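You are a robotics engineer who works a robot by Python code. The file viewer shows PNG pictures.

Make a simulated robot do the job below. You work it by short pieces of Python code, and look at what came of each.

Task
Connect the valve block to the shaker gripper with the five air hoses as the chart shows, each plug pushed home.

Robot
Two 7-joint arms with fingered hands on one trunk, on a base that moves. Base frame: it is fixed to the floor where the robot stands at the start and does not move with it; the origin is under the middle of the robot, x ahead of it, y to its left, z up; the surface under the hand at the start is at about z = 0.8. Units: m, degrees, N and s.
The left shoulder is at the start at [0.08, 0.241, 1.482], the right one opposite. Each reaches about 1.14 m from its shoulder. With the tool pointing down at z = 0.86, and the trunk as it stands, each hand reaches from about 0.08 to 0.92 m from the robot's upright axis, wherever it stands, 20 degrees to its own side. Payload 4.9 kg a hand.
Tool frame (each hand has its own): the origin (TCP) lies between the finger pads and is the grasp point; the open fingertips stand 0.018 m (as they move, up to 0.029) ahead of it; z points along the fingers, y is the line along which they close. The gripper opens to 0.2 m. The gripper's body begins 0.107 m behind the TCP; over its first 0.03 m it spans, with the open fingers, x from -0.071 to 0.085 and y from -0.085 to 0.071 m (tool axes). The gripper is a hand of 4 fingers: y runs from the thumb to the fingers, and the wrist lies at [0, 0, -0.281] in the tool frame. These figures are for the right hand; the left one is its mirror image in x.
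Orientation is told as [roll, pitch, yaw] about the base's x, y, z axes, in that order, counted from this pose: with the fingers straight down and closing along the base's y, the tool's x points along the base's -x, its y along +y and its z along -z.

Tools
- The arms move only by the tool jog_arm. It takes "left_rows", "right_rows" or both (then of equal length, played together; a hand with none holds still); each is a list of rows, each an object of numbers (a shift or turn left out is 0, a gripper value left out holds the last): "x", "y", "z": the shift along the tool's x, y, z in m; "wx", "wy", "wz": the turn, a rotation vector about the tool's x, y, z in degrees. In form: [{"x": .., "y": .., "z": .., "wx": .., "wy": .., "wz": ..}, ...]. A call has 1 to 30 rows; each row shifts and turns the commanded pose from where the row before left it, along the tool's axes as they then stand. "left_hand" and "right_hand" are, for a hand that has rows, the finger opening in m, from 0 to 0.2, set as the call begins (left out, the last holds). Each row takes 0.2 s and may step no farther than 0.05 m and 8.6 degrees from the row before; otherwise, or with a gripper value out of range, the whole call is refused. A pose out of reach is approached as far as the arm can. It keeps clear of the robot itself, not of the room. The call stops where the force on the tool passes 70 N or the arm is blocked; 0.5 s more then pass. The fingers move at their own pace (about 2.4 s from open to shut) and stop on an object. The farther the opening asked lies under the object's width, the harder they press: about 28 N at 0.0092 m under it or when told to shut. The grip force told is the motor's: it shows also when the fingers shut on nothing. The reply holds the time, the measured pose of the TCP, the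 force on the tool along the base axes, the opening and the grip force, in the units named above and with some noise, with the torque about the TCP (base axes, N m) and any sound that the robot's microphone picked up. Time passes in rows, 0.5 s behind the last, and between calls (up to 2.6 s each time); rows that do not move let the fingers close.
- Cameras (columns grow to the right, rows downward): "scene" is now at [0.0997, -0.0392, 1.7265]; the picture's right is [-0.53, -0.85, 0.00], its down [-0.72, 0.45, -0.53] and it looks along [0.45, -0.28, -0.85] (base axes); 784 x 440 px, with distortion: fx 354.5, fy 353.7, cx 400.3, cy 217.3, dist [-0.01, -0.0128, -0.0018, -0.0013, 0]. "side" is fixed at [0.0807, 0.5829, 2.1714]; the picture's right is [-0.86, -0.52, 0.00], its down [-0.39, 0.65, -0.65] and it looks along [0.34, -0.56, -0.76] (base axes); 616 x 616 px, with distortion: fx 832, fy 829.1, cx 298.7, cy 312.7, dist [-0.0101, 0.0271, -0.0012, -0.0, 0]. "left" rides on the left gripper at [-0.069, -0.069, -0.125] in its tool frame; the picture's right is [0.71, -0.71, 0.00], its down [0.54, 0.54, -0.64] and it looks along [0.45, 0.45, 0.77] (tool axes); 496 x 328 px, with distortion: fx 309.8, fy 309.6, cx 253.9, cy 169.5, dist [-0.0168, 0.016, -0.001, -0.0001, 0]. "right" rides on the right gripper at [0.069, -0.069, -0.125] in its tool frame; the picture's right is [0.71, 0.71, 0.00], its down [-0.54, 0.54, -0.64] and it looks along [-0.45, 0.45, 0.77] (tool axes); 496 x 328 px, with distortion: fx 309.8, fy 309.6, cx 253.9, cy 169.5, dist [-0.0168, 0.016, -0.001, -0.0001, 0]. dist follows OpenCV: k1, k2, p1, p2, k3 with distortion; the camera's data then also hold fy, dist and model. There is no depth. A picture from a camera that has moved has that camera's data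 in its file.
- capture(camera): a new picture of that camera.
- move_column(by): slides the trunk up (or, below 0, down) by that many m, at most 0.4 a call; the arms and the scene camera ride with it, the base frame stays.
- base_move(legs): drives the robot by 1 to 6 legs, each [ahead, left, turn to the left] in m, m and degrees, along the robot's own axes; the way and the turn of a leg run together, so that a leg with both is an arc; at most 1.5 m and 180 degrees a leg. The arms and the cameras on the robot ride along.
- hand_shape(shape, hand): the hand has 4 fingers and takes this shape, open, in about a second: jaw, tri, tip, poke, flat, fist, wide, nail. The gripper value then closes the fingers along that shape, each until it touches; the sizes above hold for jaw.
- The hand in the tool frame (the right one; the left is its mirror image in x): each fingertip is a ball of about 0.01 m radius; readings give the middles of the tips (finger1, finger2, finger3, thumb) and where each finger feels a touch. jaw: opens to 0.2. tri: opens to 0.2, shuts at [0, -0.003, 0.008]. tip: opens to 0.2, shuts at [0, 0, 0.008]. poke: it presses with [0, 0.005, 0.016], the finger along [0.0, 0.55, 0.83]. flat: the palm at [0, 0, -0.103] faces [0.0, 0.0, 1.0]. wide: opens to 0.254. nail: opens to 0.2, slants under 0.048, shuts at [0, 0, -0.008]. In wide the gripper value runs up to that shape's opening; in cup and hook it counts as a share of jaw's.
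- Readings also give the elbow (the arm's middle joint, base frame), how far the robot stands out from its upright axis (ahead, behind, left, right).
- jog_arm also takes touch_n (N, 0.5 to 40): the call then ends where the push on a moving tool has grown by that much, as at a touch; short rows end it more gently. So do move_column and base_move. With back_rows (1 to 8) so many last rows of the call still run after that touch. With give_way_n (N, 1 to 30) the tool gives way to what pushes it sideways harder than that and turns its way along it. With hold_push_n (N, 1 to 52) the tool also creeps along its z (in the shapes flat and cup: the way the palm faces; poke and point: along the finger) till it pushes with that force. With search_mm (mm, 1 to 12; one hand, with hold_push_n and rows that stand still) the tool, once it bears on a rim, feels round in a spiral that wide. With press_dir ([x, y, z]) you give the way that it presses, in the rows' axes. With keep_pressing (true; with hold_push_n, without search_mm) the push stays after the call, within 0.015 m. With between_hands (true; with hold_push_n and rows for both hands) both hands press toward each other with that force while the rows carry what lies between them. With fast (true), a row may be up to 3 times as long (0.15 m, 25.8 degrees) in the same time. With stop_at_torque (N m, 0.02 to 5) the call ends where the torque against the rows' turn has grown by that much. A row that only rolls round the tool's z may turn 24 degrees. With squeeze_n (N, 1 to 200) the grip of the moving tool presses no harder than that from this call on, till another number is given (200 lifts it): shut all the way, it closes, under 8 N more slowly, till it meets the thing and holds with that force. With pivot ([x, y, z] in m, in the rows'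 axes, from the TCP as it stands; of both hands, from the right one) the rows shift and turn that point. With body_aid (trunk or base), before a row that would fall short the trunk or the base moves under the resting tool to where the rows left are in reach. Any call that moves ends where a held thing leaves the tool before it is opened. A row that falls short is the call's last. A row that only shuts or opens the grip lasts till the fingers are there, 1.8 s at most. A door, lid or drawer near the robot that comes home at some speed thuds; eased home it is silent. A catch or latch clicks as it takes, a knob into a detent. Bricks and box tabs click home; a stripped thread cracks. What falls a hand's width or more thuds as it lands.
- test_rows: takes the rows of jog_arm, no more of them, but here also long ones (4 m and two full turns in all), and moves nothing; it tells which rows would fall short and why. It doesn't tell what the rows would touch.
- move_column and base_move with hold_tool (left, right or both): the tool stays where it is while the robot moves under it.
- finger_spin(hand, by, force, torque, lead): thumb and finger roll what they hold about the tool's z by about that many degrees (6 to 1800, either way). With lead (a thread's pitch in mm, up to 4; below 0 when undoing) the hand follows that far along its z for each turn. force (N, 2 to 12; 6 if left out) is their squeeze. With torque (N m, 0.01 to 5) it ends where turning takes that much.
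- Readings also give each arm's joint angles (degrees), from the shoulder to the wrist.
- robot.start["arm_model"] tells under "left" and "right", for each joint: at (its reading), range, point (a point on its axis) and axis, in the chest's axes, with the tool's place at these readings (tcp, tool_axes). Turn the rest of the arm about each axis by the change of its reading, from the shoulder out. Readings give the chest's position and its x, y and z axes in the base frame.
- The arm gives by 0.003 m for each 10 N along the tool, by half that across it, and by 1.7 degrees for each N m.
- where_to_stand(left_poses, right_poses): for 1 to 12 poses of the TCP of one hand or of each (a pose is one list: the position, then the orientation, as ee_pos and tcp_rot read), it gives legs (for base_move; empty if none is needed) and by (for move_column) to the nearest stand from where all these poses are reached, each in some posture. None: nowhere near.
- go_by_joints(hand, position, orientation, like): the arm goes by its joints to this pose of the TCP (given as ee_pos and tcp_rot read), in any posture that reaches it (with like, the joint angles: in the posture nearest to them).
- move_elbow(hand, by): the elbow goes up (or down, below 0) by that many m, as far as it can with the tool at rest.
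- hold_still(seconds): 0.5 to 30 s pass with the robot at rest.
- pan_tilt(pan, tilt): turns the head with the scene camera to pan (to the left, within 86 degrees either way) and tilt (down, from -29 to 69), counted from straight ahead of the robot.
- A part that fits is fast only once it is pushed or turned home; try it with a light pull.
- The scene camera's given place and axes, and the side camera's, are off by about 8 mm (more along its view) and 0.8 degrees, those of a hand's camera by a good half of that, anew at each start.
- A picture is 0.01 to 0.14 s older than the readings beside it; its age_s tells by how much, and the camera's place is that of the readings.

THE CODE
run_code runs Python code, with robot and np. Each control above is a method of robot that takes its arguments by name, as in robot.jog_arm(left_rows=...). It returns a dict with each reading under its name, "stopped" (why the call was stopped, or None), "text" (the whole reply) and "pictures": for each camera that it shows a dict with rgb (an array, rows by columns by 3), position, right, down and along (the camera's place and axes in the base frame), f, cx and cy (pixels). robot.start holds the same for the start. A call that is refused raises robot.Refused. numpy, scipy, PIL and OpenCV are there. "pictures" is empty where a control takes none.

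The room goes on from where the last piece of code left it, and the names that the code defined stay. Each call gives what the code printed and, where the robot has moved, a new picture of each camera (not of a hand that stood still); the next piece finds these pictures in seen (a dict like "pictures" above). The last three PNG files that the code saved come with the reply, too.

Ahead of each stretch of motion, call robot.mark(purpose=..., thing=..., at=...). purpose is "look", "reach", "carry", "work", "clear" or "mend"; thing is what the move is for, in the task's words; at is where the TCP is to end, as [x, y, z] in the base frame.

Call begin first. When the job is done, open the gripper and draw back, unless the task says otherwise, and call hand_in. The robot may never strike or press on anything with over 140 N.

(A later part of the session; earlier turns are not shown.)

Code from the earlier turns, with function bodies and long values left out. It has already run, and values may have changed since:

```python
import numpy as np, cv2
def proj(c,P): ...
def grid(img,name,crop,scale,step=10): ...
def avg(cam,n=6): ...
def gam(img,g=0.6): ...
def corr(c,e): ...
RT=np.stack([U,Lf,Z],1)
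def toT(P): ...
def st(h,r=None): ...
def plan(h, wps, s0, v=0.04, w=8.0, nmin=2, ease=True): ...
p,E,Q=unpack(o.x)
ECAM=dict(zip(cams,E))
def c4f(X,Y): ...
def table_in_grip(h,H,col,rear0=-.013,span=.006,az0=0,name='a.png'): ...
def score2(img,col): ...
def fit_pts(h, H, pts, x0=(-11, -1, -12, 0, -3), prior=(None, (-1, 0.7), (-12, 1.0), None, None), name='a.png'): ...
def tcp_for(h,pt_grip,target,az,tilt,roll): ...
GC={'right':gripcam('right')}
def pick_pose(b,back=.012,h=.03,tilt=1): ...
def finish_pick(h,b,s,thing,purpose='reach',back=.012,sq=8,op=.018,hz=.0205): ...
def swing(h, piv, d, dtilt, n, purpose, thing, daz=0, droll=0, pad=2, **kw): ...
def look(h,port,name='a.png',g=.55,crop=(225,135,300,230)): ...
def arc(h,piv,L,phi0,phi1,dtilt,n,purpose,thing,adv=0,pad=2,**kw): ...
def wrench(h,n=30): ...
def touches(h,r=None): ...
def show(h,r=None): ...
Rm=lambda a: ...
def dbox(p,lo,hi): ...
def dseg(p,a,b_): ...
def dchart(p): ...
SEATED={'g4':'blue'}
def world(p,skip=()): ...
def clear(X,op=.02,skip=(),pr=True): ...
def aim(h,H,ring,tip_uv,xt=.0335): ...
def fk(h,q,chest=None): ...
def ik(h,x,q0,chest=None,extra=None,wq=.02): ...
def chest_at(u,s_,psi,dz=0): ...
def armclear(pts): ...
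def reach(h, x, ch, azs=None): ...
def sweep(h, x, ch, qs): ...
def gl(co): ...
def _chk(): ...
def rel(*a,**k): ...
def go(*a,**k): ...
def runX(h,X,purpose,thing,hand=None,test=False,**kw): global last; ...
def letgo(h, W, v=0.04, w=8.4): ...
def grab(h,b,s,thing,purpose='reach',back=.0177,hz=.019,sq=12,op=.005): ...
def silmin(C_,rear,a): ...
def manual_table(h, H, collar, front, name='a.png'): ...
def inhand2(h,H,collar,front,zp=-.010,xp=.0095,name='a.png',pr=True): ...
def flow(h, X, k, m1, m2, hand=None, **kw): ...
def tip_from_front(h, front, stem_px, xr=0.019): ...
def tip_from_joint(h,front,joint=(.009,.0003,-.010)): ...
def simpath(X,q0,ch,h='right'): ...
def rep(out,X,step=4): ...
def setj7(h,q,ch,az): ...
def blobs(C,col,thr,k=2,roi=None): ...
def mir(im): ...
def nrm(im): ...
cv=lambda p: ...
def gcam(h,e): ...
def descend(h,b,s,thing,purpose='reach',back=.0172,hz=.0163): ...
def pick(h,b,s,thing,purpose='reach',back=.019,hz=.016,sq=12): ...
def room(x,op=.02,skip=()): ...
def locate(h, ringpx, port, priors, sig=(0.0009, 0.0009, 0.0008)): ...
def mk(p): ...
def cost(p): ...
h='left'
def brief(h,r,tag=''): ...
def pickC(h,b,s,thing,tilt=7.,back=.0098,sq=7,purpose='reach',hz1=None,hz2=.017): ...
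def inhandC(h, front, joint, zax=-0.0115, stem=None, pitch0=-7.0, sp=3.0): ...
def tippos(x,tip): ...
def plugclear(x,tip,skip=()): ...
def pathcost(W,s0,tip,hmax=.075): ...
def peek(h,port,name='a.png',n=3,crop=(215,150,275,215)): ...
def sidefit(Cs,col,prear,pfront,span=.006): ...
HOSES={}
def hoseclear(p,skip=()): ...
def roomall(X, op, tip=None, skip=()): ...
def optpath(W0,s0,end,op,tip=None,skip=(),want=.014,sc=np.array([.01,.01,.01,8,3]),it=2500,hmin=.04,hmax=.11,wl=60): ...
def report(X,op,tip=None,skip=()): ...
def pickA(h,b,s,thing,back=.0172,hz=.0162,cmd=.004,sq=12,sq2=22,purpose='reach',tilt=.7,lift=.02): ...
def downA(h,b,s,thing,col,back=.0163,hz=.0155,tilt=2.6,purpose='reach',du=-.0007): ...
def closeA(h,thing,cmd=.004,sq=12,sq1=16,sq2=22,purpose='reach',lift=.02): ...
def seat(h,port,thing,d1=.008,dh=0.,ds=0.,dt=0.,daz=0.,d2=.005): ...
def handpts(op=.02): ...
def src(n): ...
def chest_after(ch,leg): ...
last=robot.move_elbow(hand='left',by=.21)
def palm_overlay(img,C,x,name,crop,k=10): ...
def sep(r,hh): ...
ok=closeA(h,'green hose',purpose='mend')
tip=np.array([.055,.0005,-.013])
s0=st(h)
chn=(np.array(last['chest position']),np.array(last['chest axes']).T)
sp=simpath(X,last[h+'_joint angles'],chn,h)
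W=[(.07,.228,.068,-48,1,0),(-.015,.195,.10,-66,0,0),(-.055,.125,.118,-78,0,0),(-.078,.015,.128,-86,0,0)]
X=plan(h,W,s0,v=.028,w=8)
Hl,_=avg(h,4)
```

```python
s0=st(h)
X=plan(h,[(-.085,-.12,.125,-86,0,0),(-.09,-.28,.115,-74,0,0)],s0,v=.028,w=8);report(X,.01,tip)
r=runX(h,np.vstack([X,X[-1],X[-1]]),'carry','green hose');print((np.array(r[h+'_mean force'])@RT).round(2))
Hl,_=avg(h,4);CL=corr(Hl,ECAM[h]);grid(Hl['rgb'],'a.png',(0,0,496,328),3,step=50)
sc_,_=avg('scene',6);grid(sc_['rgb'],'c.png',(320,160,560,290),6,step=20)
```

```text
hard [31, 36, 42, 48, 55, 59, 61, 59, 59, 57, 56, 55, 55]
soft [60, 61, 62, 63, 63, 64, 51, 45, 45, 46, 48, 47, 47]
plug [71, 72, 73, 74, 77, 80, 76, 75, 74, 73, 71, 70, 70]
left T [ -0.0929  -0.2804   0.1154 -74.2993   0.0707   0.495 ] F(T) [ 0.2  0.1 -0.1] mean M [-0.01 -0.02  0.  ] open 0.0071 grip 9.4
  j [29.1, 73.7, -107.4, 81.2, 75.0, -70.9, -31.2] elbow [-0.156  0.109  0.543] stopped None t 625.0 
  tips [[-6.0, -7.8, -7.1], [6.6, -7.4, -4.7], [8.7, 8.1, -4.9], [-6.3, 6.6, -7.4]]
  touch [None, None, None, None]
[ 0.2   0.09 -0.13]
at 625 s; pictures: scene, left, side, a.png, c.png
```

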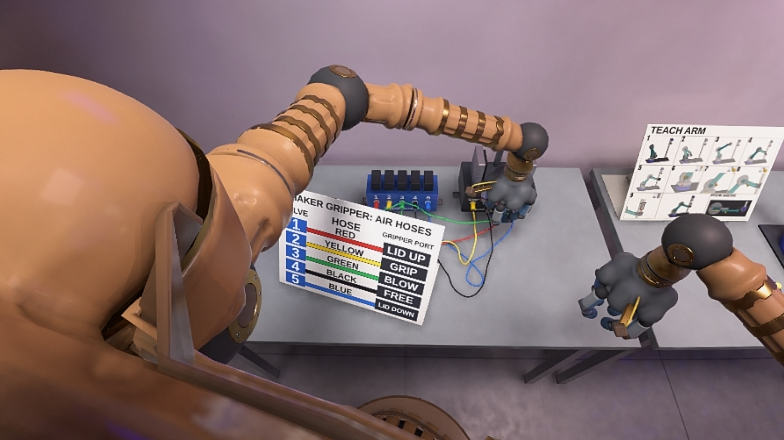

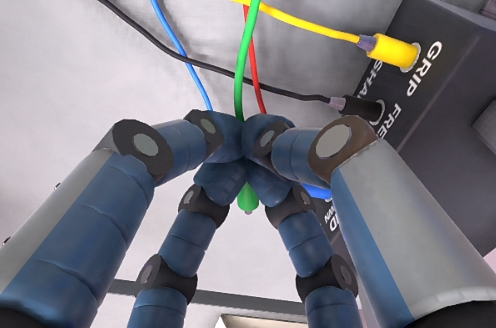

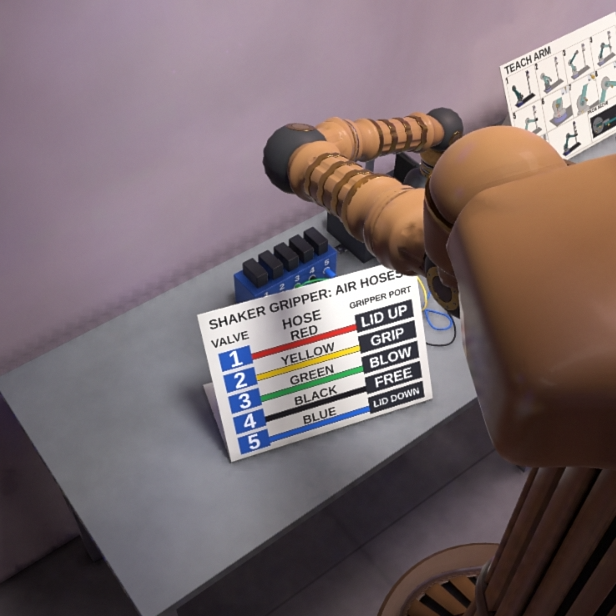

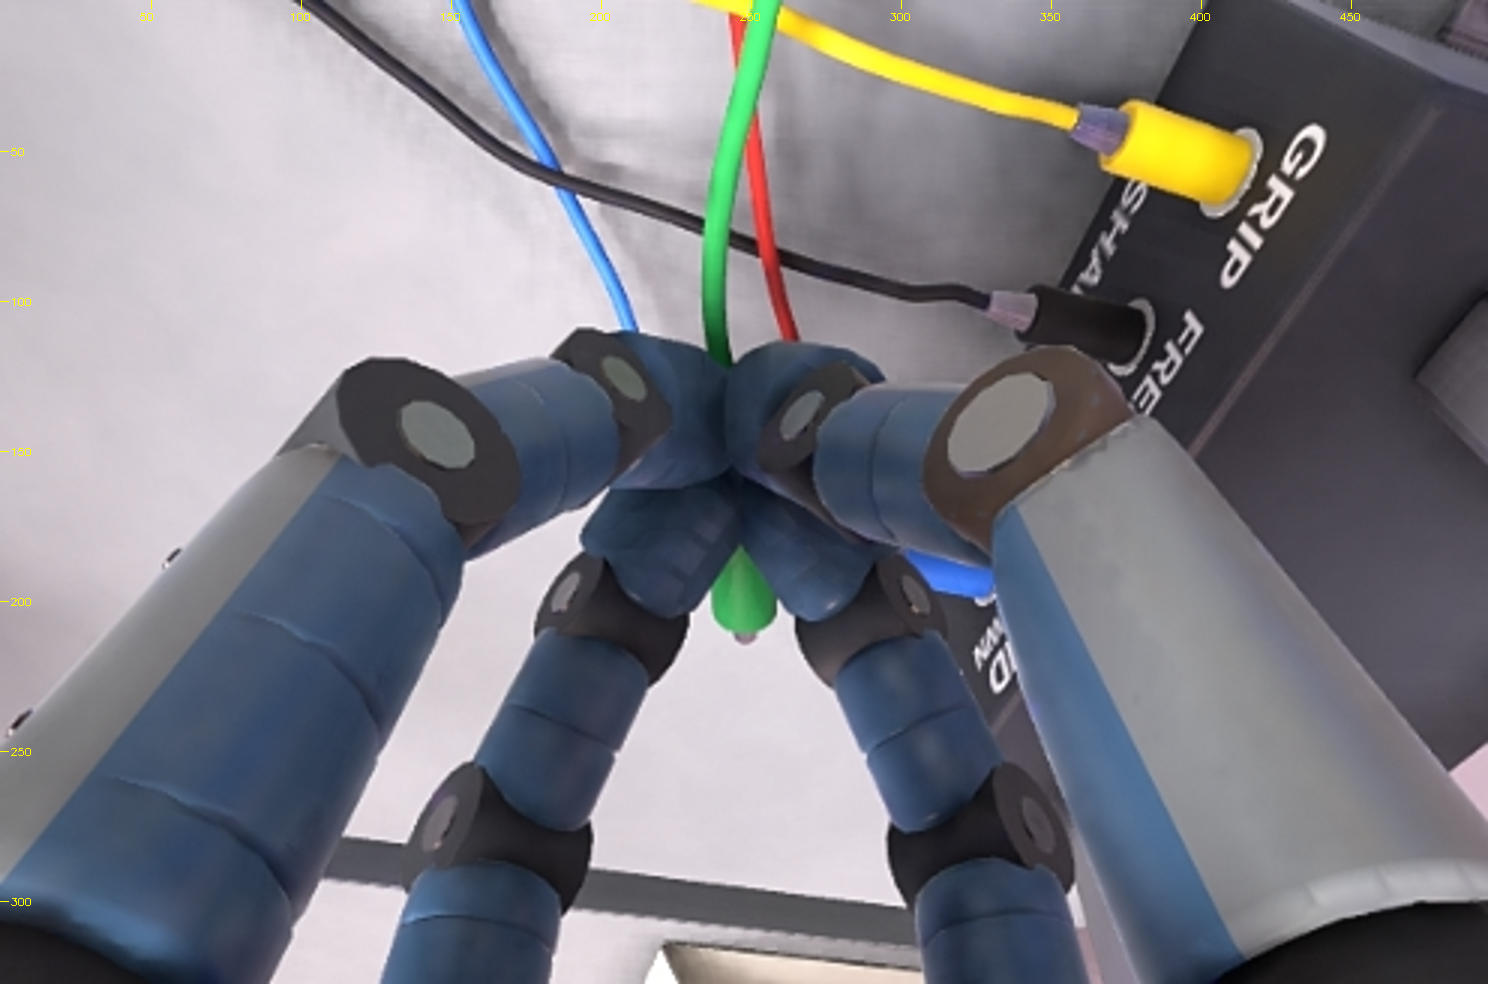

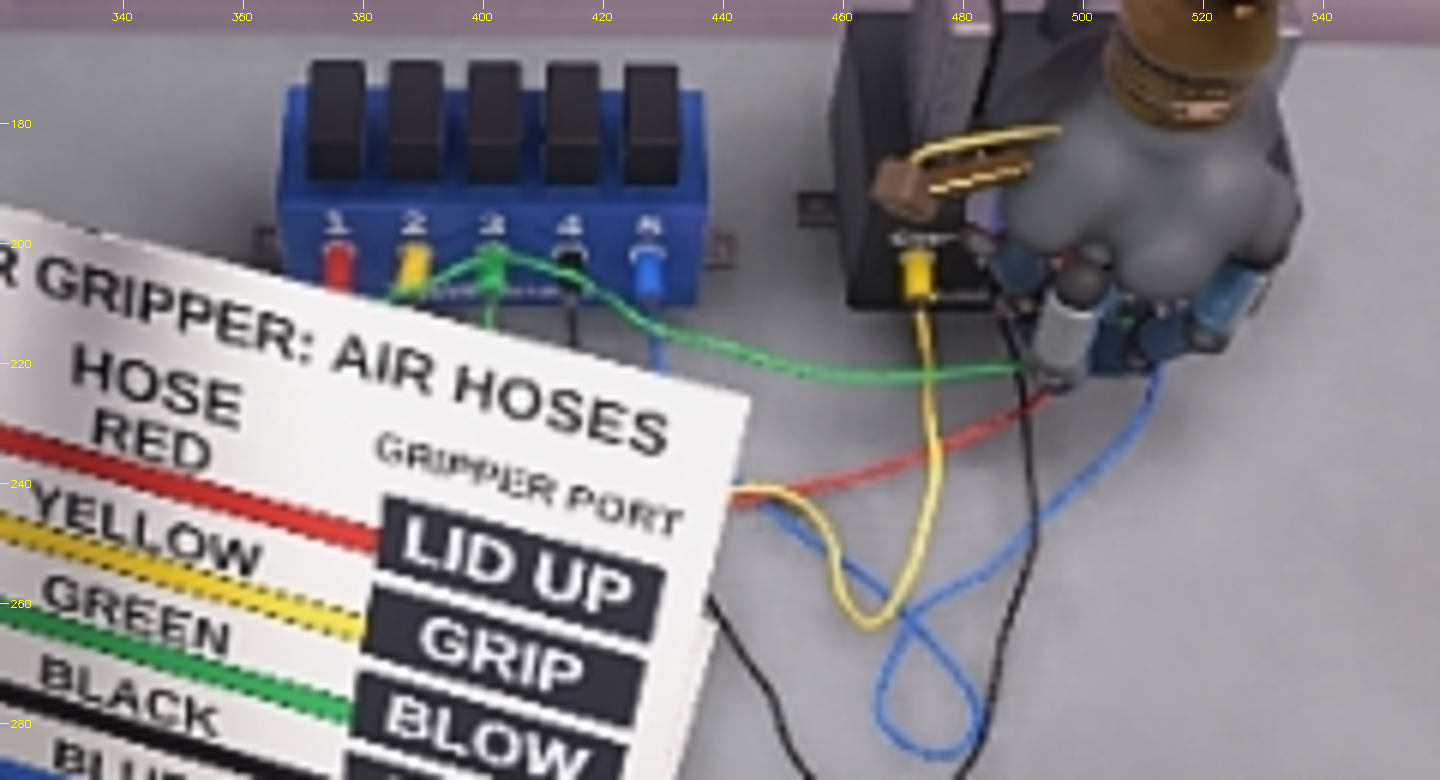

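```python
tip=np.array([.0548,.0015,-.0135]);q=toT(Q['g5']);pre=tcp_for(h,tip,q+[-.012,0,.004],0,5,0);print(np.round(pre,4))
s0=st(h)
X=plan(h,[(-.092,-.34,.10,-48,1,0),(-.086,-.378,.08,-16,3,0)],s0,v=.02,w=8);report(X,.01,tip)
chn=(np.array(last['chest position']),np.array(last['chest axes']).T);sp=simpath(np.vstack([X,[pre]]),last[h+'_joint angles'],chn,h);print(sp[-1][0].round(),sp[-1][3].round(3),[int(x[4]*1e3) for x in sp])
r=runX(h,np.vstack([X,X[-1],X[-1]]),'carry','green hose');print((np.array(r[h+'_mean force'])@RT).round(2))
Hl,_=avg(h,4);CL=corr(Hl,ECAM[h]);grid(Hl['rgb'],'a.png',(0,0,496,328),2,step=50)
sc_,_=avg('scene',6);grid(sc_['rgb'],'c.png',(320,160,560,290),6,step=20)
```

```text
[-0.0696 -0.3874  0.0636  0.      5.      0.    ]
hard [57, 54, 50, 47, 44, 42, 40, 38, 38, 38]
soft [47, 45, 40, 39, 36, 34, 32, 30, 29, 28]
plug [70, 65, 58, 52, 46, 41, 36, 32, 29, 28]
[ 11.  66. -99.  54.  70. -69.  36.] [-0.207 -0.019  0.497] [169, 167, 164, 163, 158, 154, 151, 148, 146, 145, 137]
left T [ -0.0863  -0.3774   0.0813 -16.0349   2.8281   0.0009] F(T) [-0.1  0.5 -0.3] mean M [ 0.03  0.   -0.04] open 0.0072 grip 10.4
  j [15.1, 68.1, -100.2, 62.2, 71.6, -70.0, 22.7] elbow [-0.191  0.008  0.509] stopped None t 627.5 
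  tips [[-6.0, -7.8, -7.1], [6.6, -7.4, -4.7], [8.7, 8.1, -4.9], [-6.3, 6.6, -7.4]]
  touch [None, None, None, None]
[-0.11  0.51 -0.29]
at 628 s; pictures: scene, left, side, a.png, c.png
```

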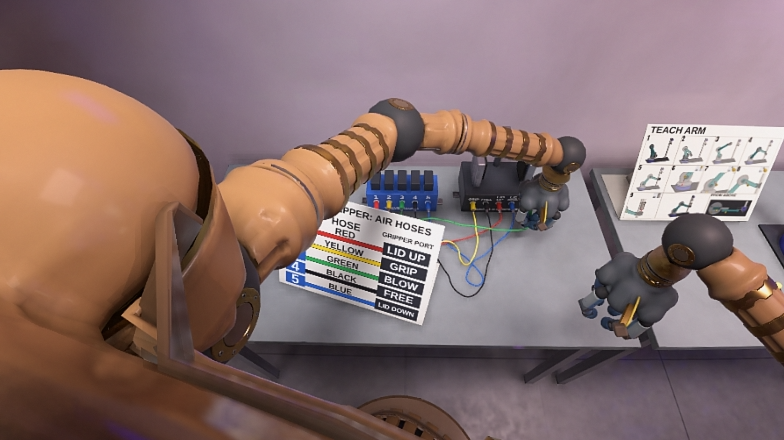

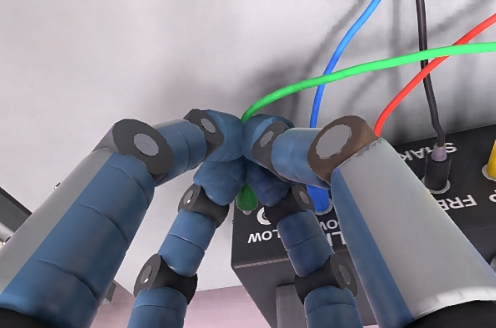

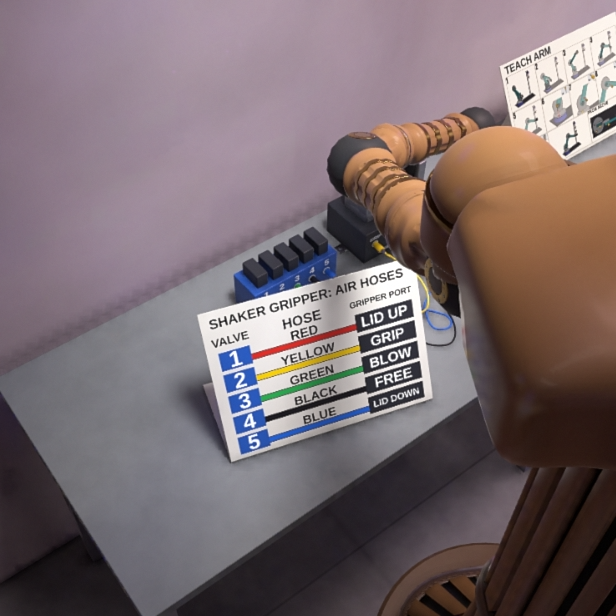

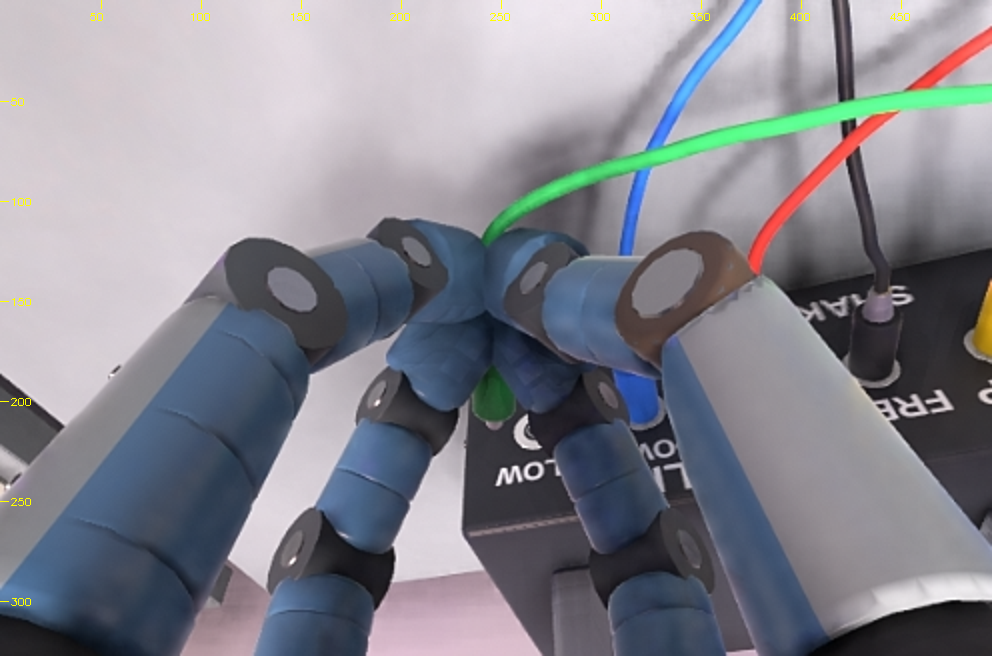

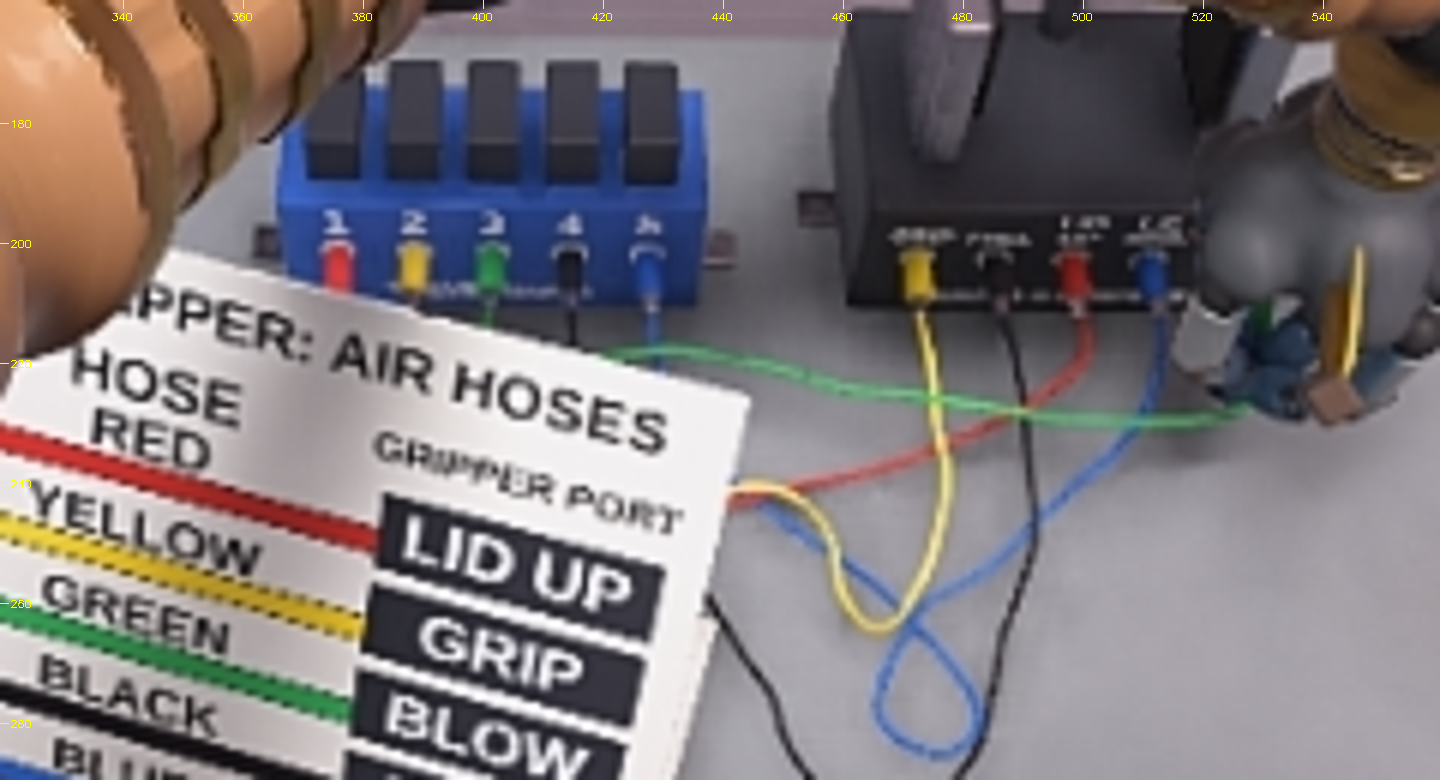

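```python
tip=np.array([.0548,.001,-.0137]);pre=tcp_for(h,tip,q+[-.010,0,.005],1,5,0)
X=plan(h,[pre],st(h),v=.012,w=6);report(X,.01,tip)
r=runX(h,X,'carry','green hose')
Hl=peek(h,'g5',crop=(220,180,280,240))
print(proj(GC[h],tip))
```

```text
hard [36, 32, 28, 26, 25]
soft [27, 23, 20, 18, 17]
plug [25, 19, 13, 9, 8]
left T [-0.0648 -0.3884  0.064   0.7868  4.9481  0.1464] F(T) [0.6 1.1 0.2]  M [ 0.04  0.01 -0.05] open 0.0072 grip 10.1
  j [11.0, 67.0, -99.1, 54.6, 70.1, -68.9, 36.8] elbow [-0.206 -0.014  0.497] stopped None t 628.9 
  tips [[-7.1, -8.4, -6.9], [6.6, -7.4, -4.7], [8.7, 8.1, -4.9], [-6.3, 6.6, -7.4]]
  touch [None, None, None, None]
ring [-0.0018 -0.3848  0.0505] r 9.14 px [250.1 213.2] score 0.195
tool [-0.0659 -0.3883  0.0646]
[[248.0285 211.9074]]
at 629 s; pictures: scene, left, side, a.png
```

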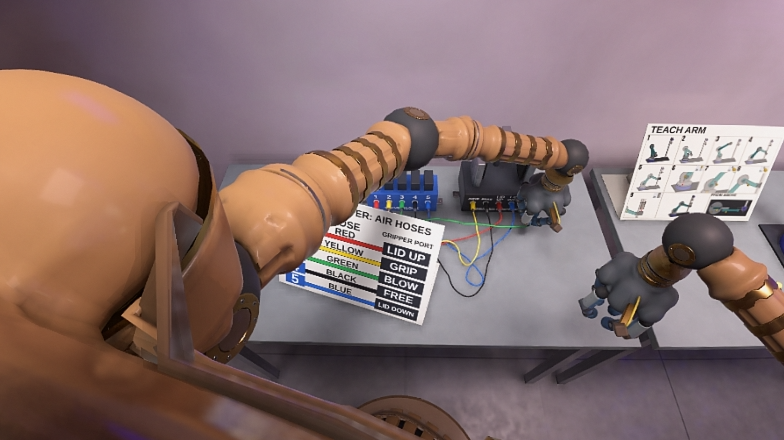

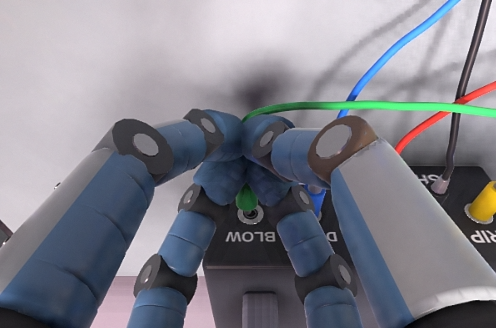

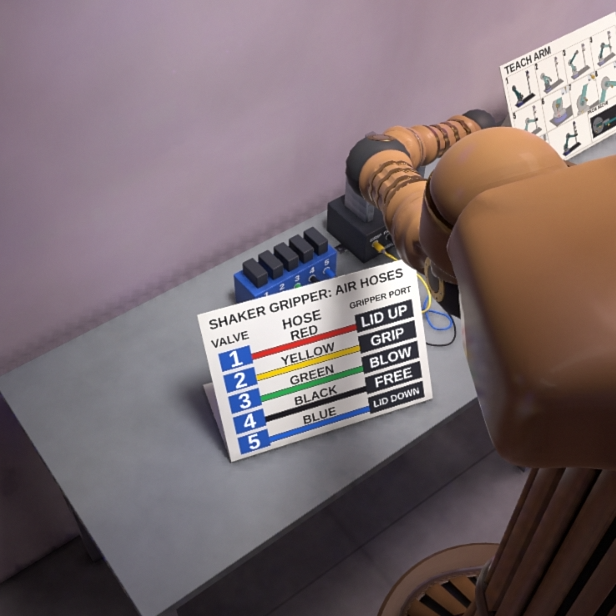

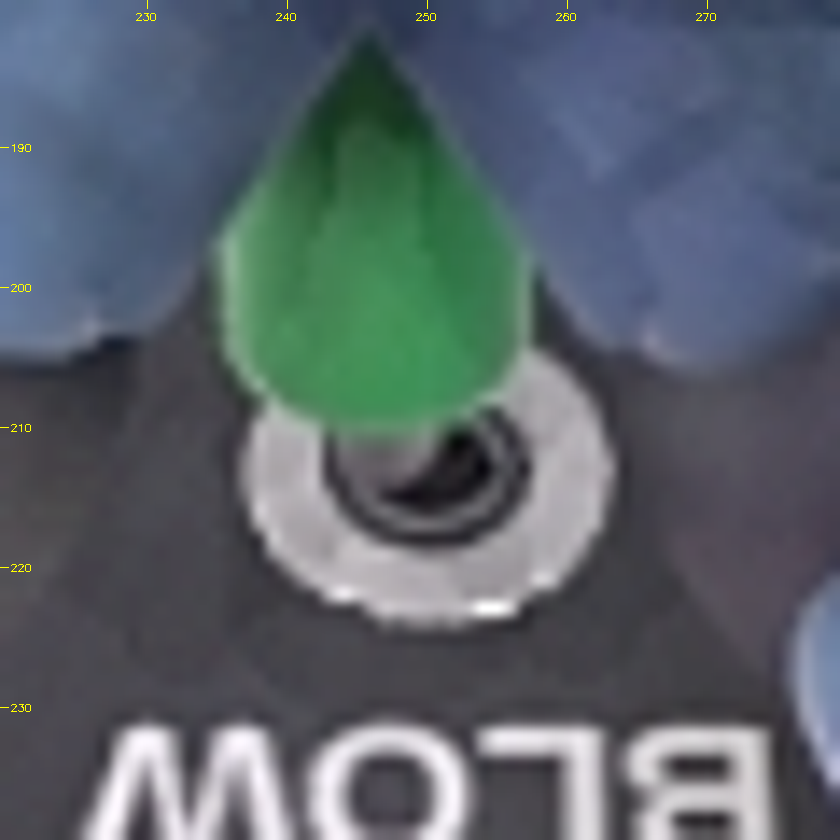

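```python
r=rel(h,[[.002,.0025,-.003],[.003,0,-.0016],[.0035,0,-.0003],[0,0,0],[0,0,0]],'work','green hose',quiet=True);brief(h,r,'feed');print((np.array(r[h+'_mean force'])@RT).round(1))
Hl=peek(h,'g5',crop=(220,180,280,240))
```

```text
feed 630.0 u-57.9 s-386.5 h58.2 az1 ti5 F [-0.8  1.7  0.7] op 0.0072 g 10.3 [[-7, -8, -7], [7, -7, -5], [9, 8, -5], [-6, 7, -7]] [None, None, None, None]  
[ 0.   0.  -0.6]
ring [-0.0018 -0.3839  0.0503] r 9.16 px [247.5 211.8] score 0.116
tool [-0.0582 -0.3852  0.0597]
at 630 s; pictures: scene, left, side, a.png
```

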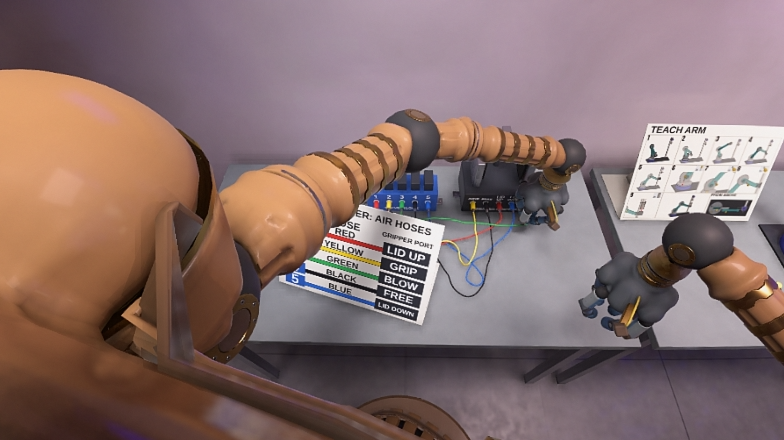

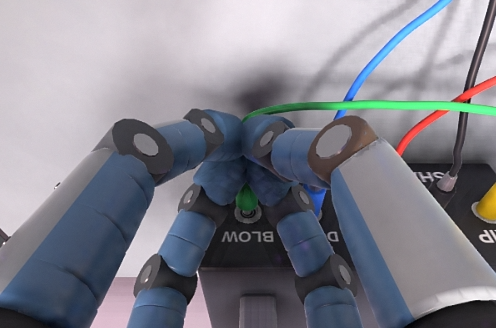

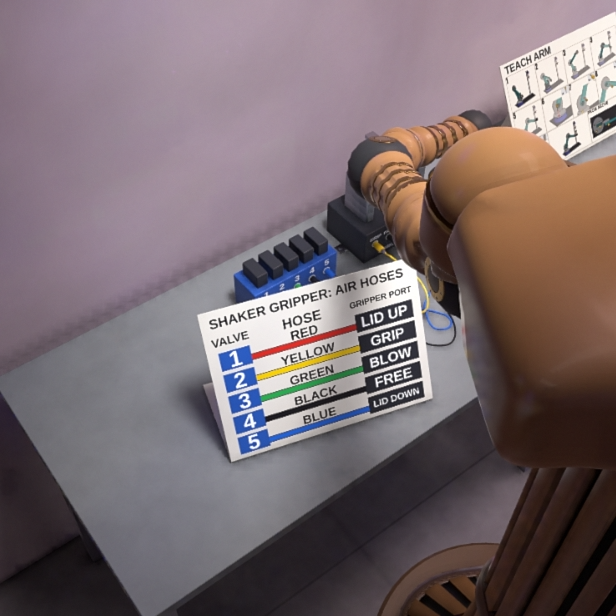

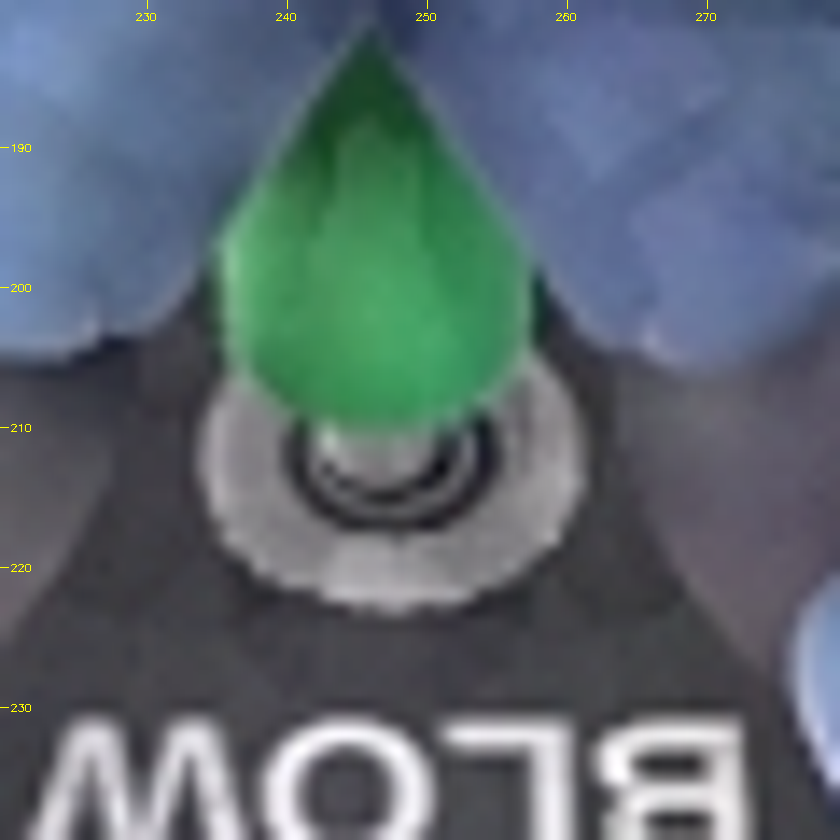

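```python
r=rel(h,[[.002,.0006,0],[.003,.0003,.0003],[.003,.001,.0008],[.003,.0012,.001]],'work','green hose',quiet=True);brief(h,r,'push')
if r.get('heard')!='snap' and (np.array(r[h+'_force'])@RT)[0]>-14 and not r['stopped']:
    r=rel(h,[[.0025,.0006,.0003],[.0025,.0006,.0003]],'work','green hose',quiet=True);brief(h,r,'push')
Hl=peek(h,'g5',crop=(220,180,280,240))
```

```text
push 631.3 u-50.7 s-383.9 h60.1 az1 ti5 F [-9.4  0.8 -0.8] op 0.0068 g 22.0 [[-7, -9, -7], [5, -6, -4], [8, 9, -4], [-6, 7, -7]] [None, None, None, None]  
push 632.1 u-46.4 s-383.7 h60.3 az1 ti4 F [-9.8  0.6 -0.2] op 0.0063 g 22.3 [[-7, -9, -7], [5, -6, -4], [8, 9, -4], [-6, 7, -7]] [None, None, None, None] snap 
ring [-0.0018 -0.3847  0.0508] r 9.06 px [243.3 200.5] score 0.067
tool [-0.0468 -0.3833  0.0612]
at 632 s; pictures: scene, left, side, a.png
```

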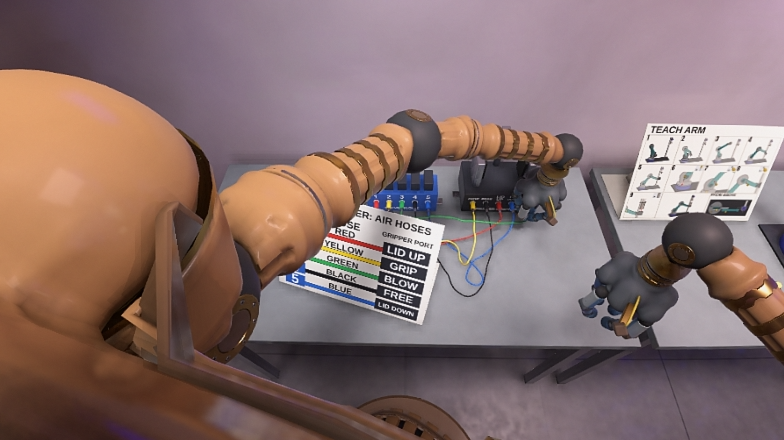

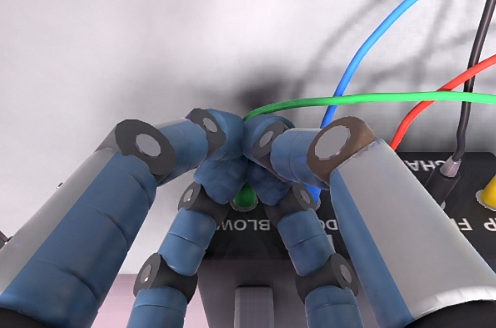

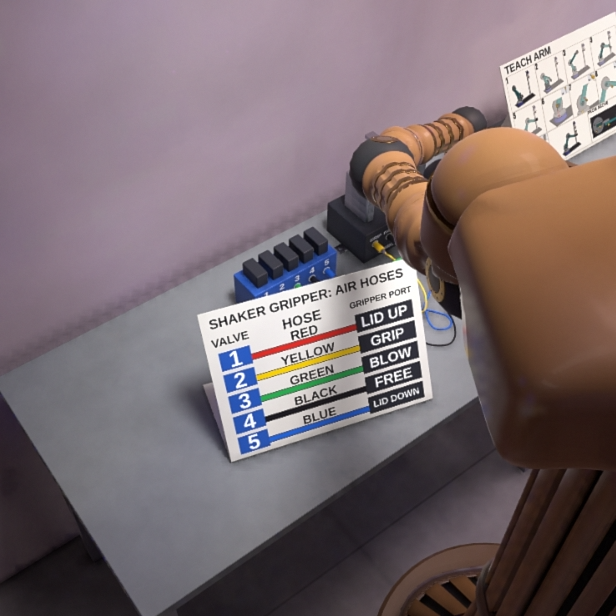

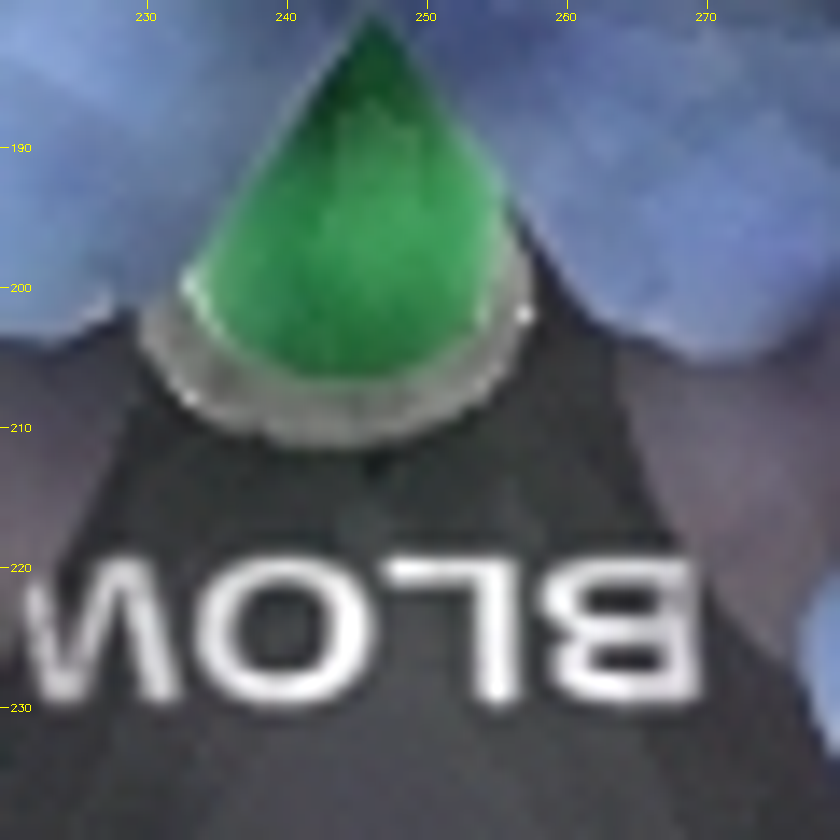

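```python
back=.0108
r=rel(h,[[-back*.36,-.0012,0],[-back*.36,-.0012,0],[-back*.28,-.001,0],[0,0,0],[0,0,0]],'work','green hose',quiet=True);brief(h,r,'pull');print('pull force',(np.array(r[h+'_mean force'])@RT).round(1))
Hl=peek(h,'g5',crop=(220,180,280,240))
```

```text
pull 633.6 u-52.1 s-385.0 h63.7 az1 ti5 F [3.  0.6 0.4] op 0.0058 g 22.0 [[-6, -8, -7], [6, -6, -5], [7, 8, -5], [-6, 6, -7]] [None, None, None, None]  
pull force [ 3.9  0.4 -0.2]
ring [-0.0018 -0.3845  0.0504] r 8.98 px [245.6 202.4] score 0.069
tool [-0.053  -0.3846  0.0635]
at 634 s; pictures: scene, left, side, a.png
```

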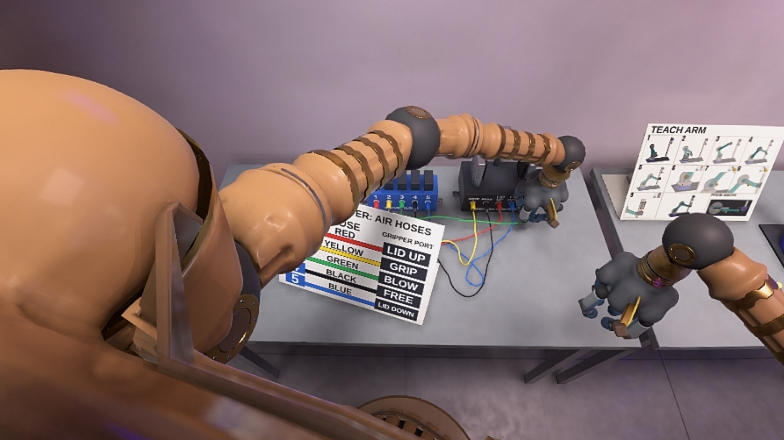

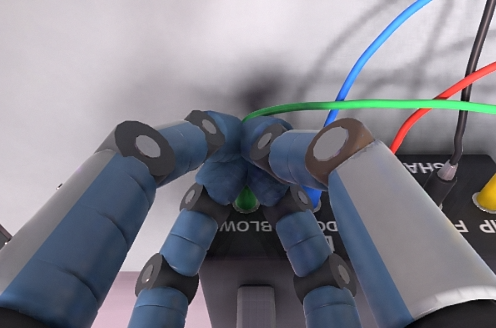

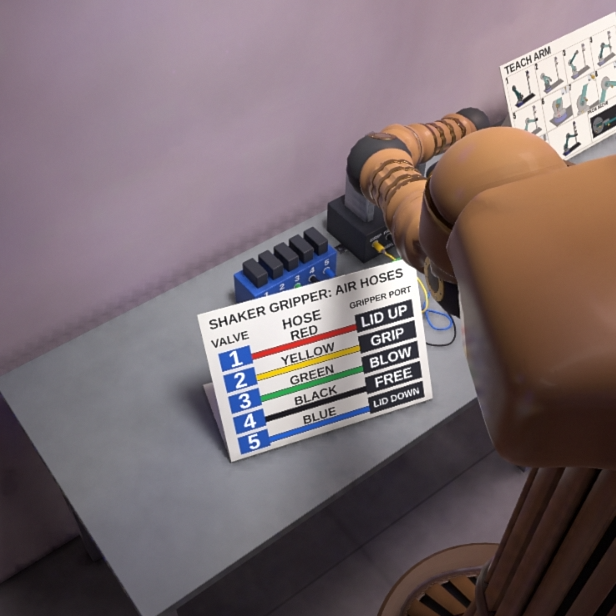

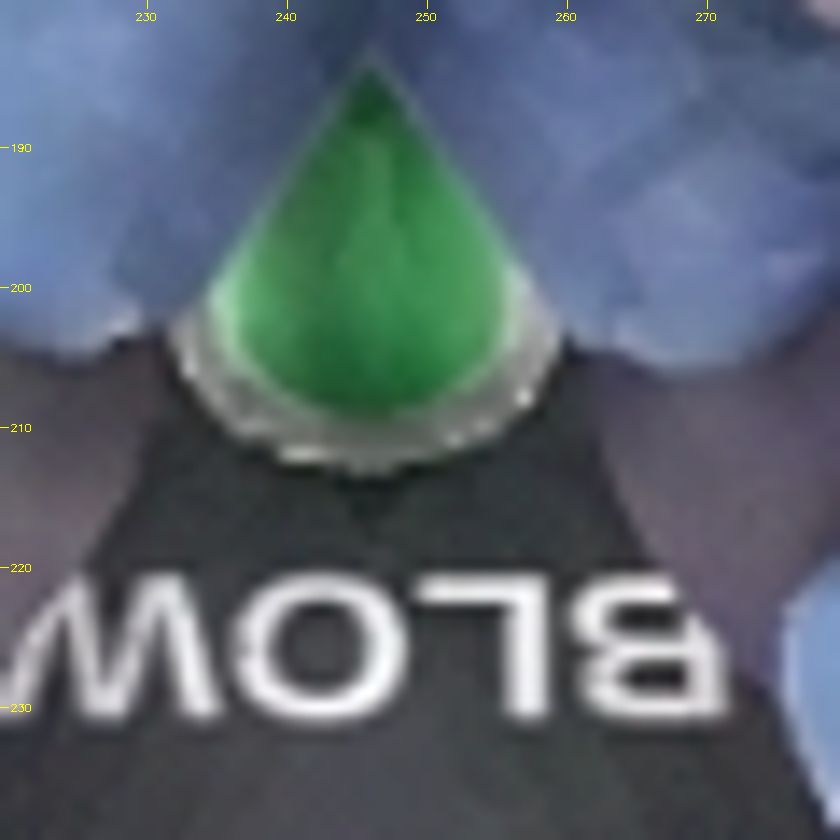

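```python
SEATED['g5']='green';s0=st(h)
X0=np.array([s0,s0,s0+[-.0005,0,.003,0,0,0],s0+[-.001,0,.012,0,0,0],s0+[-.004,0,.03,0,0,0],s0+[-.010,0,.048,0,0,0],s0+[-.016,.002,.058,0,0,0]])
report(X0,.0255,skip=('g5',))
r=runX(h,X0+np.array([.002,0,0,0,0,0]),'clear','green hose',hand=.0255)
if not r['stopped']:
    X=plan(h,[(-.10,-.355,.16,0,3,0),(-.135,-.31,.19,0,0,0)],st(h),v=.03);report(X,.09)
    r=runX(h,X,'clear','green hose',hand=.09)
Hl,_=avg(h,8);CL=corr(Hl,ECAM[h]);grid(gam(Hl['rgb'],.8),'a.png',(130,90,370,240),6,step=20)
sc_,_=avg('scene',8);grid(sc_['rgb'],'c.png',(340,150,560,310),7,step=20)
```

```text
hard [9, 9, 10, 13, 23, 38, 49]
soft [9, 9, 12, 19, 33, 50, 61]
plug [50, 50, 50, 50, 50, 50, 50]
left T [-0.0672 -0.3825  0.1201  0.7867  5.0188  0.0757] F(T) [ 0.6  0.7 -0.1]  M [ 0.01 -0.03  0.01] open 0.0258 grip 0.0
  j [14.9, 71.1, -99.2, 63.4, 71.1, -73.0, 40.3] elbow [-0.184  0.006  0.527] stopped None t 635.4 
  tips [[-15.5, -16.2, -7.4], [16.9, -16.9, -8.1], [15.9, 16.5, -7.8], [-16.3, 16.4, -7.9]]
  touch [None, None, None, None]
hard [35, 53, 73, 88, 99, 99, 99]
soft [59, 75, 93, 99, 99, 99, 99]
plug [50, 50, 50, 50, 50, 50, 50]
left T [-0.1334 -0.3097  0.1883  0.1    -0.0707  0.0707] F(T) [0.7 0.5 0.5]  M [-0.03 -0.   -0.01] open 0.0892 grip 0.0
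  j [28.1, 74.0, -99.4, 88.2, 73.9, -80.4, 49.0] elbow [-0.152  0.099  0.551] stopped None t 637.3 
  tips [[-38.5, -39.4, -8.0], [38.9, -39.0, -8.3], [38.3, 38.3, -8.8], [-39.7, 38.8, -8.1]]
  touch [None, None, None, None]
at 637 s; pictures: scene, left, side, a.png, c.png
```

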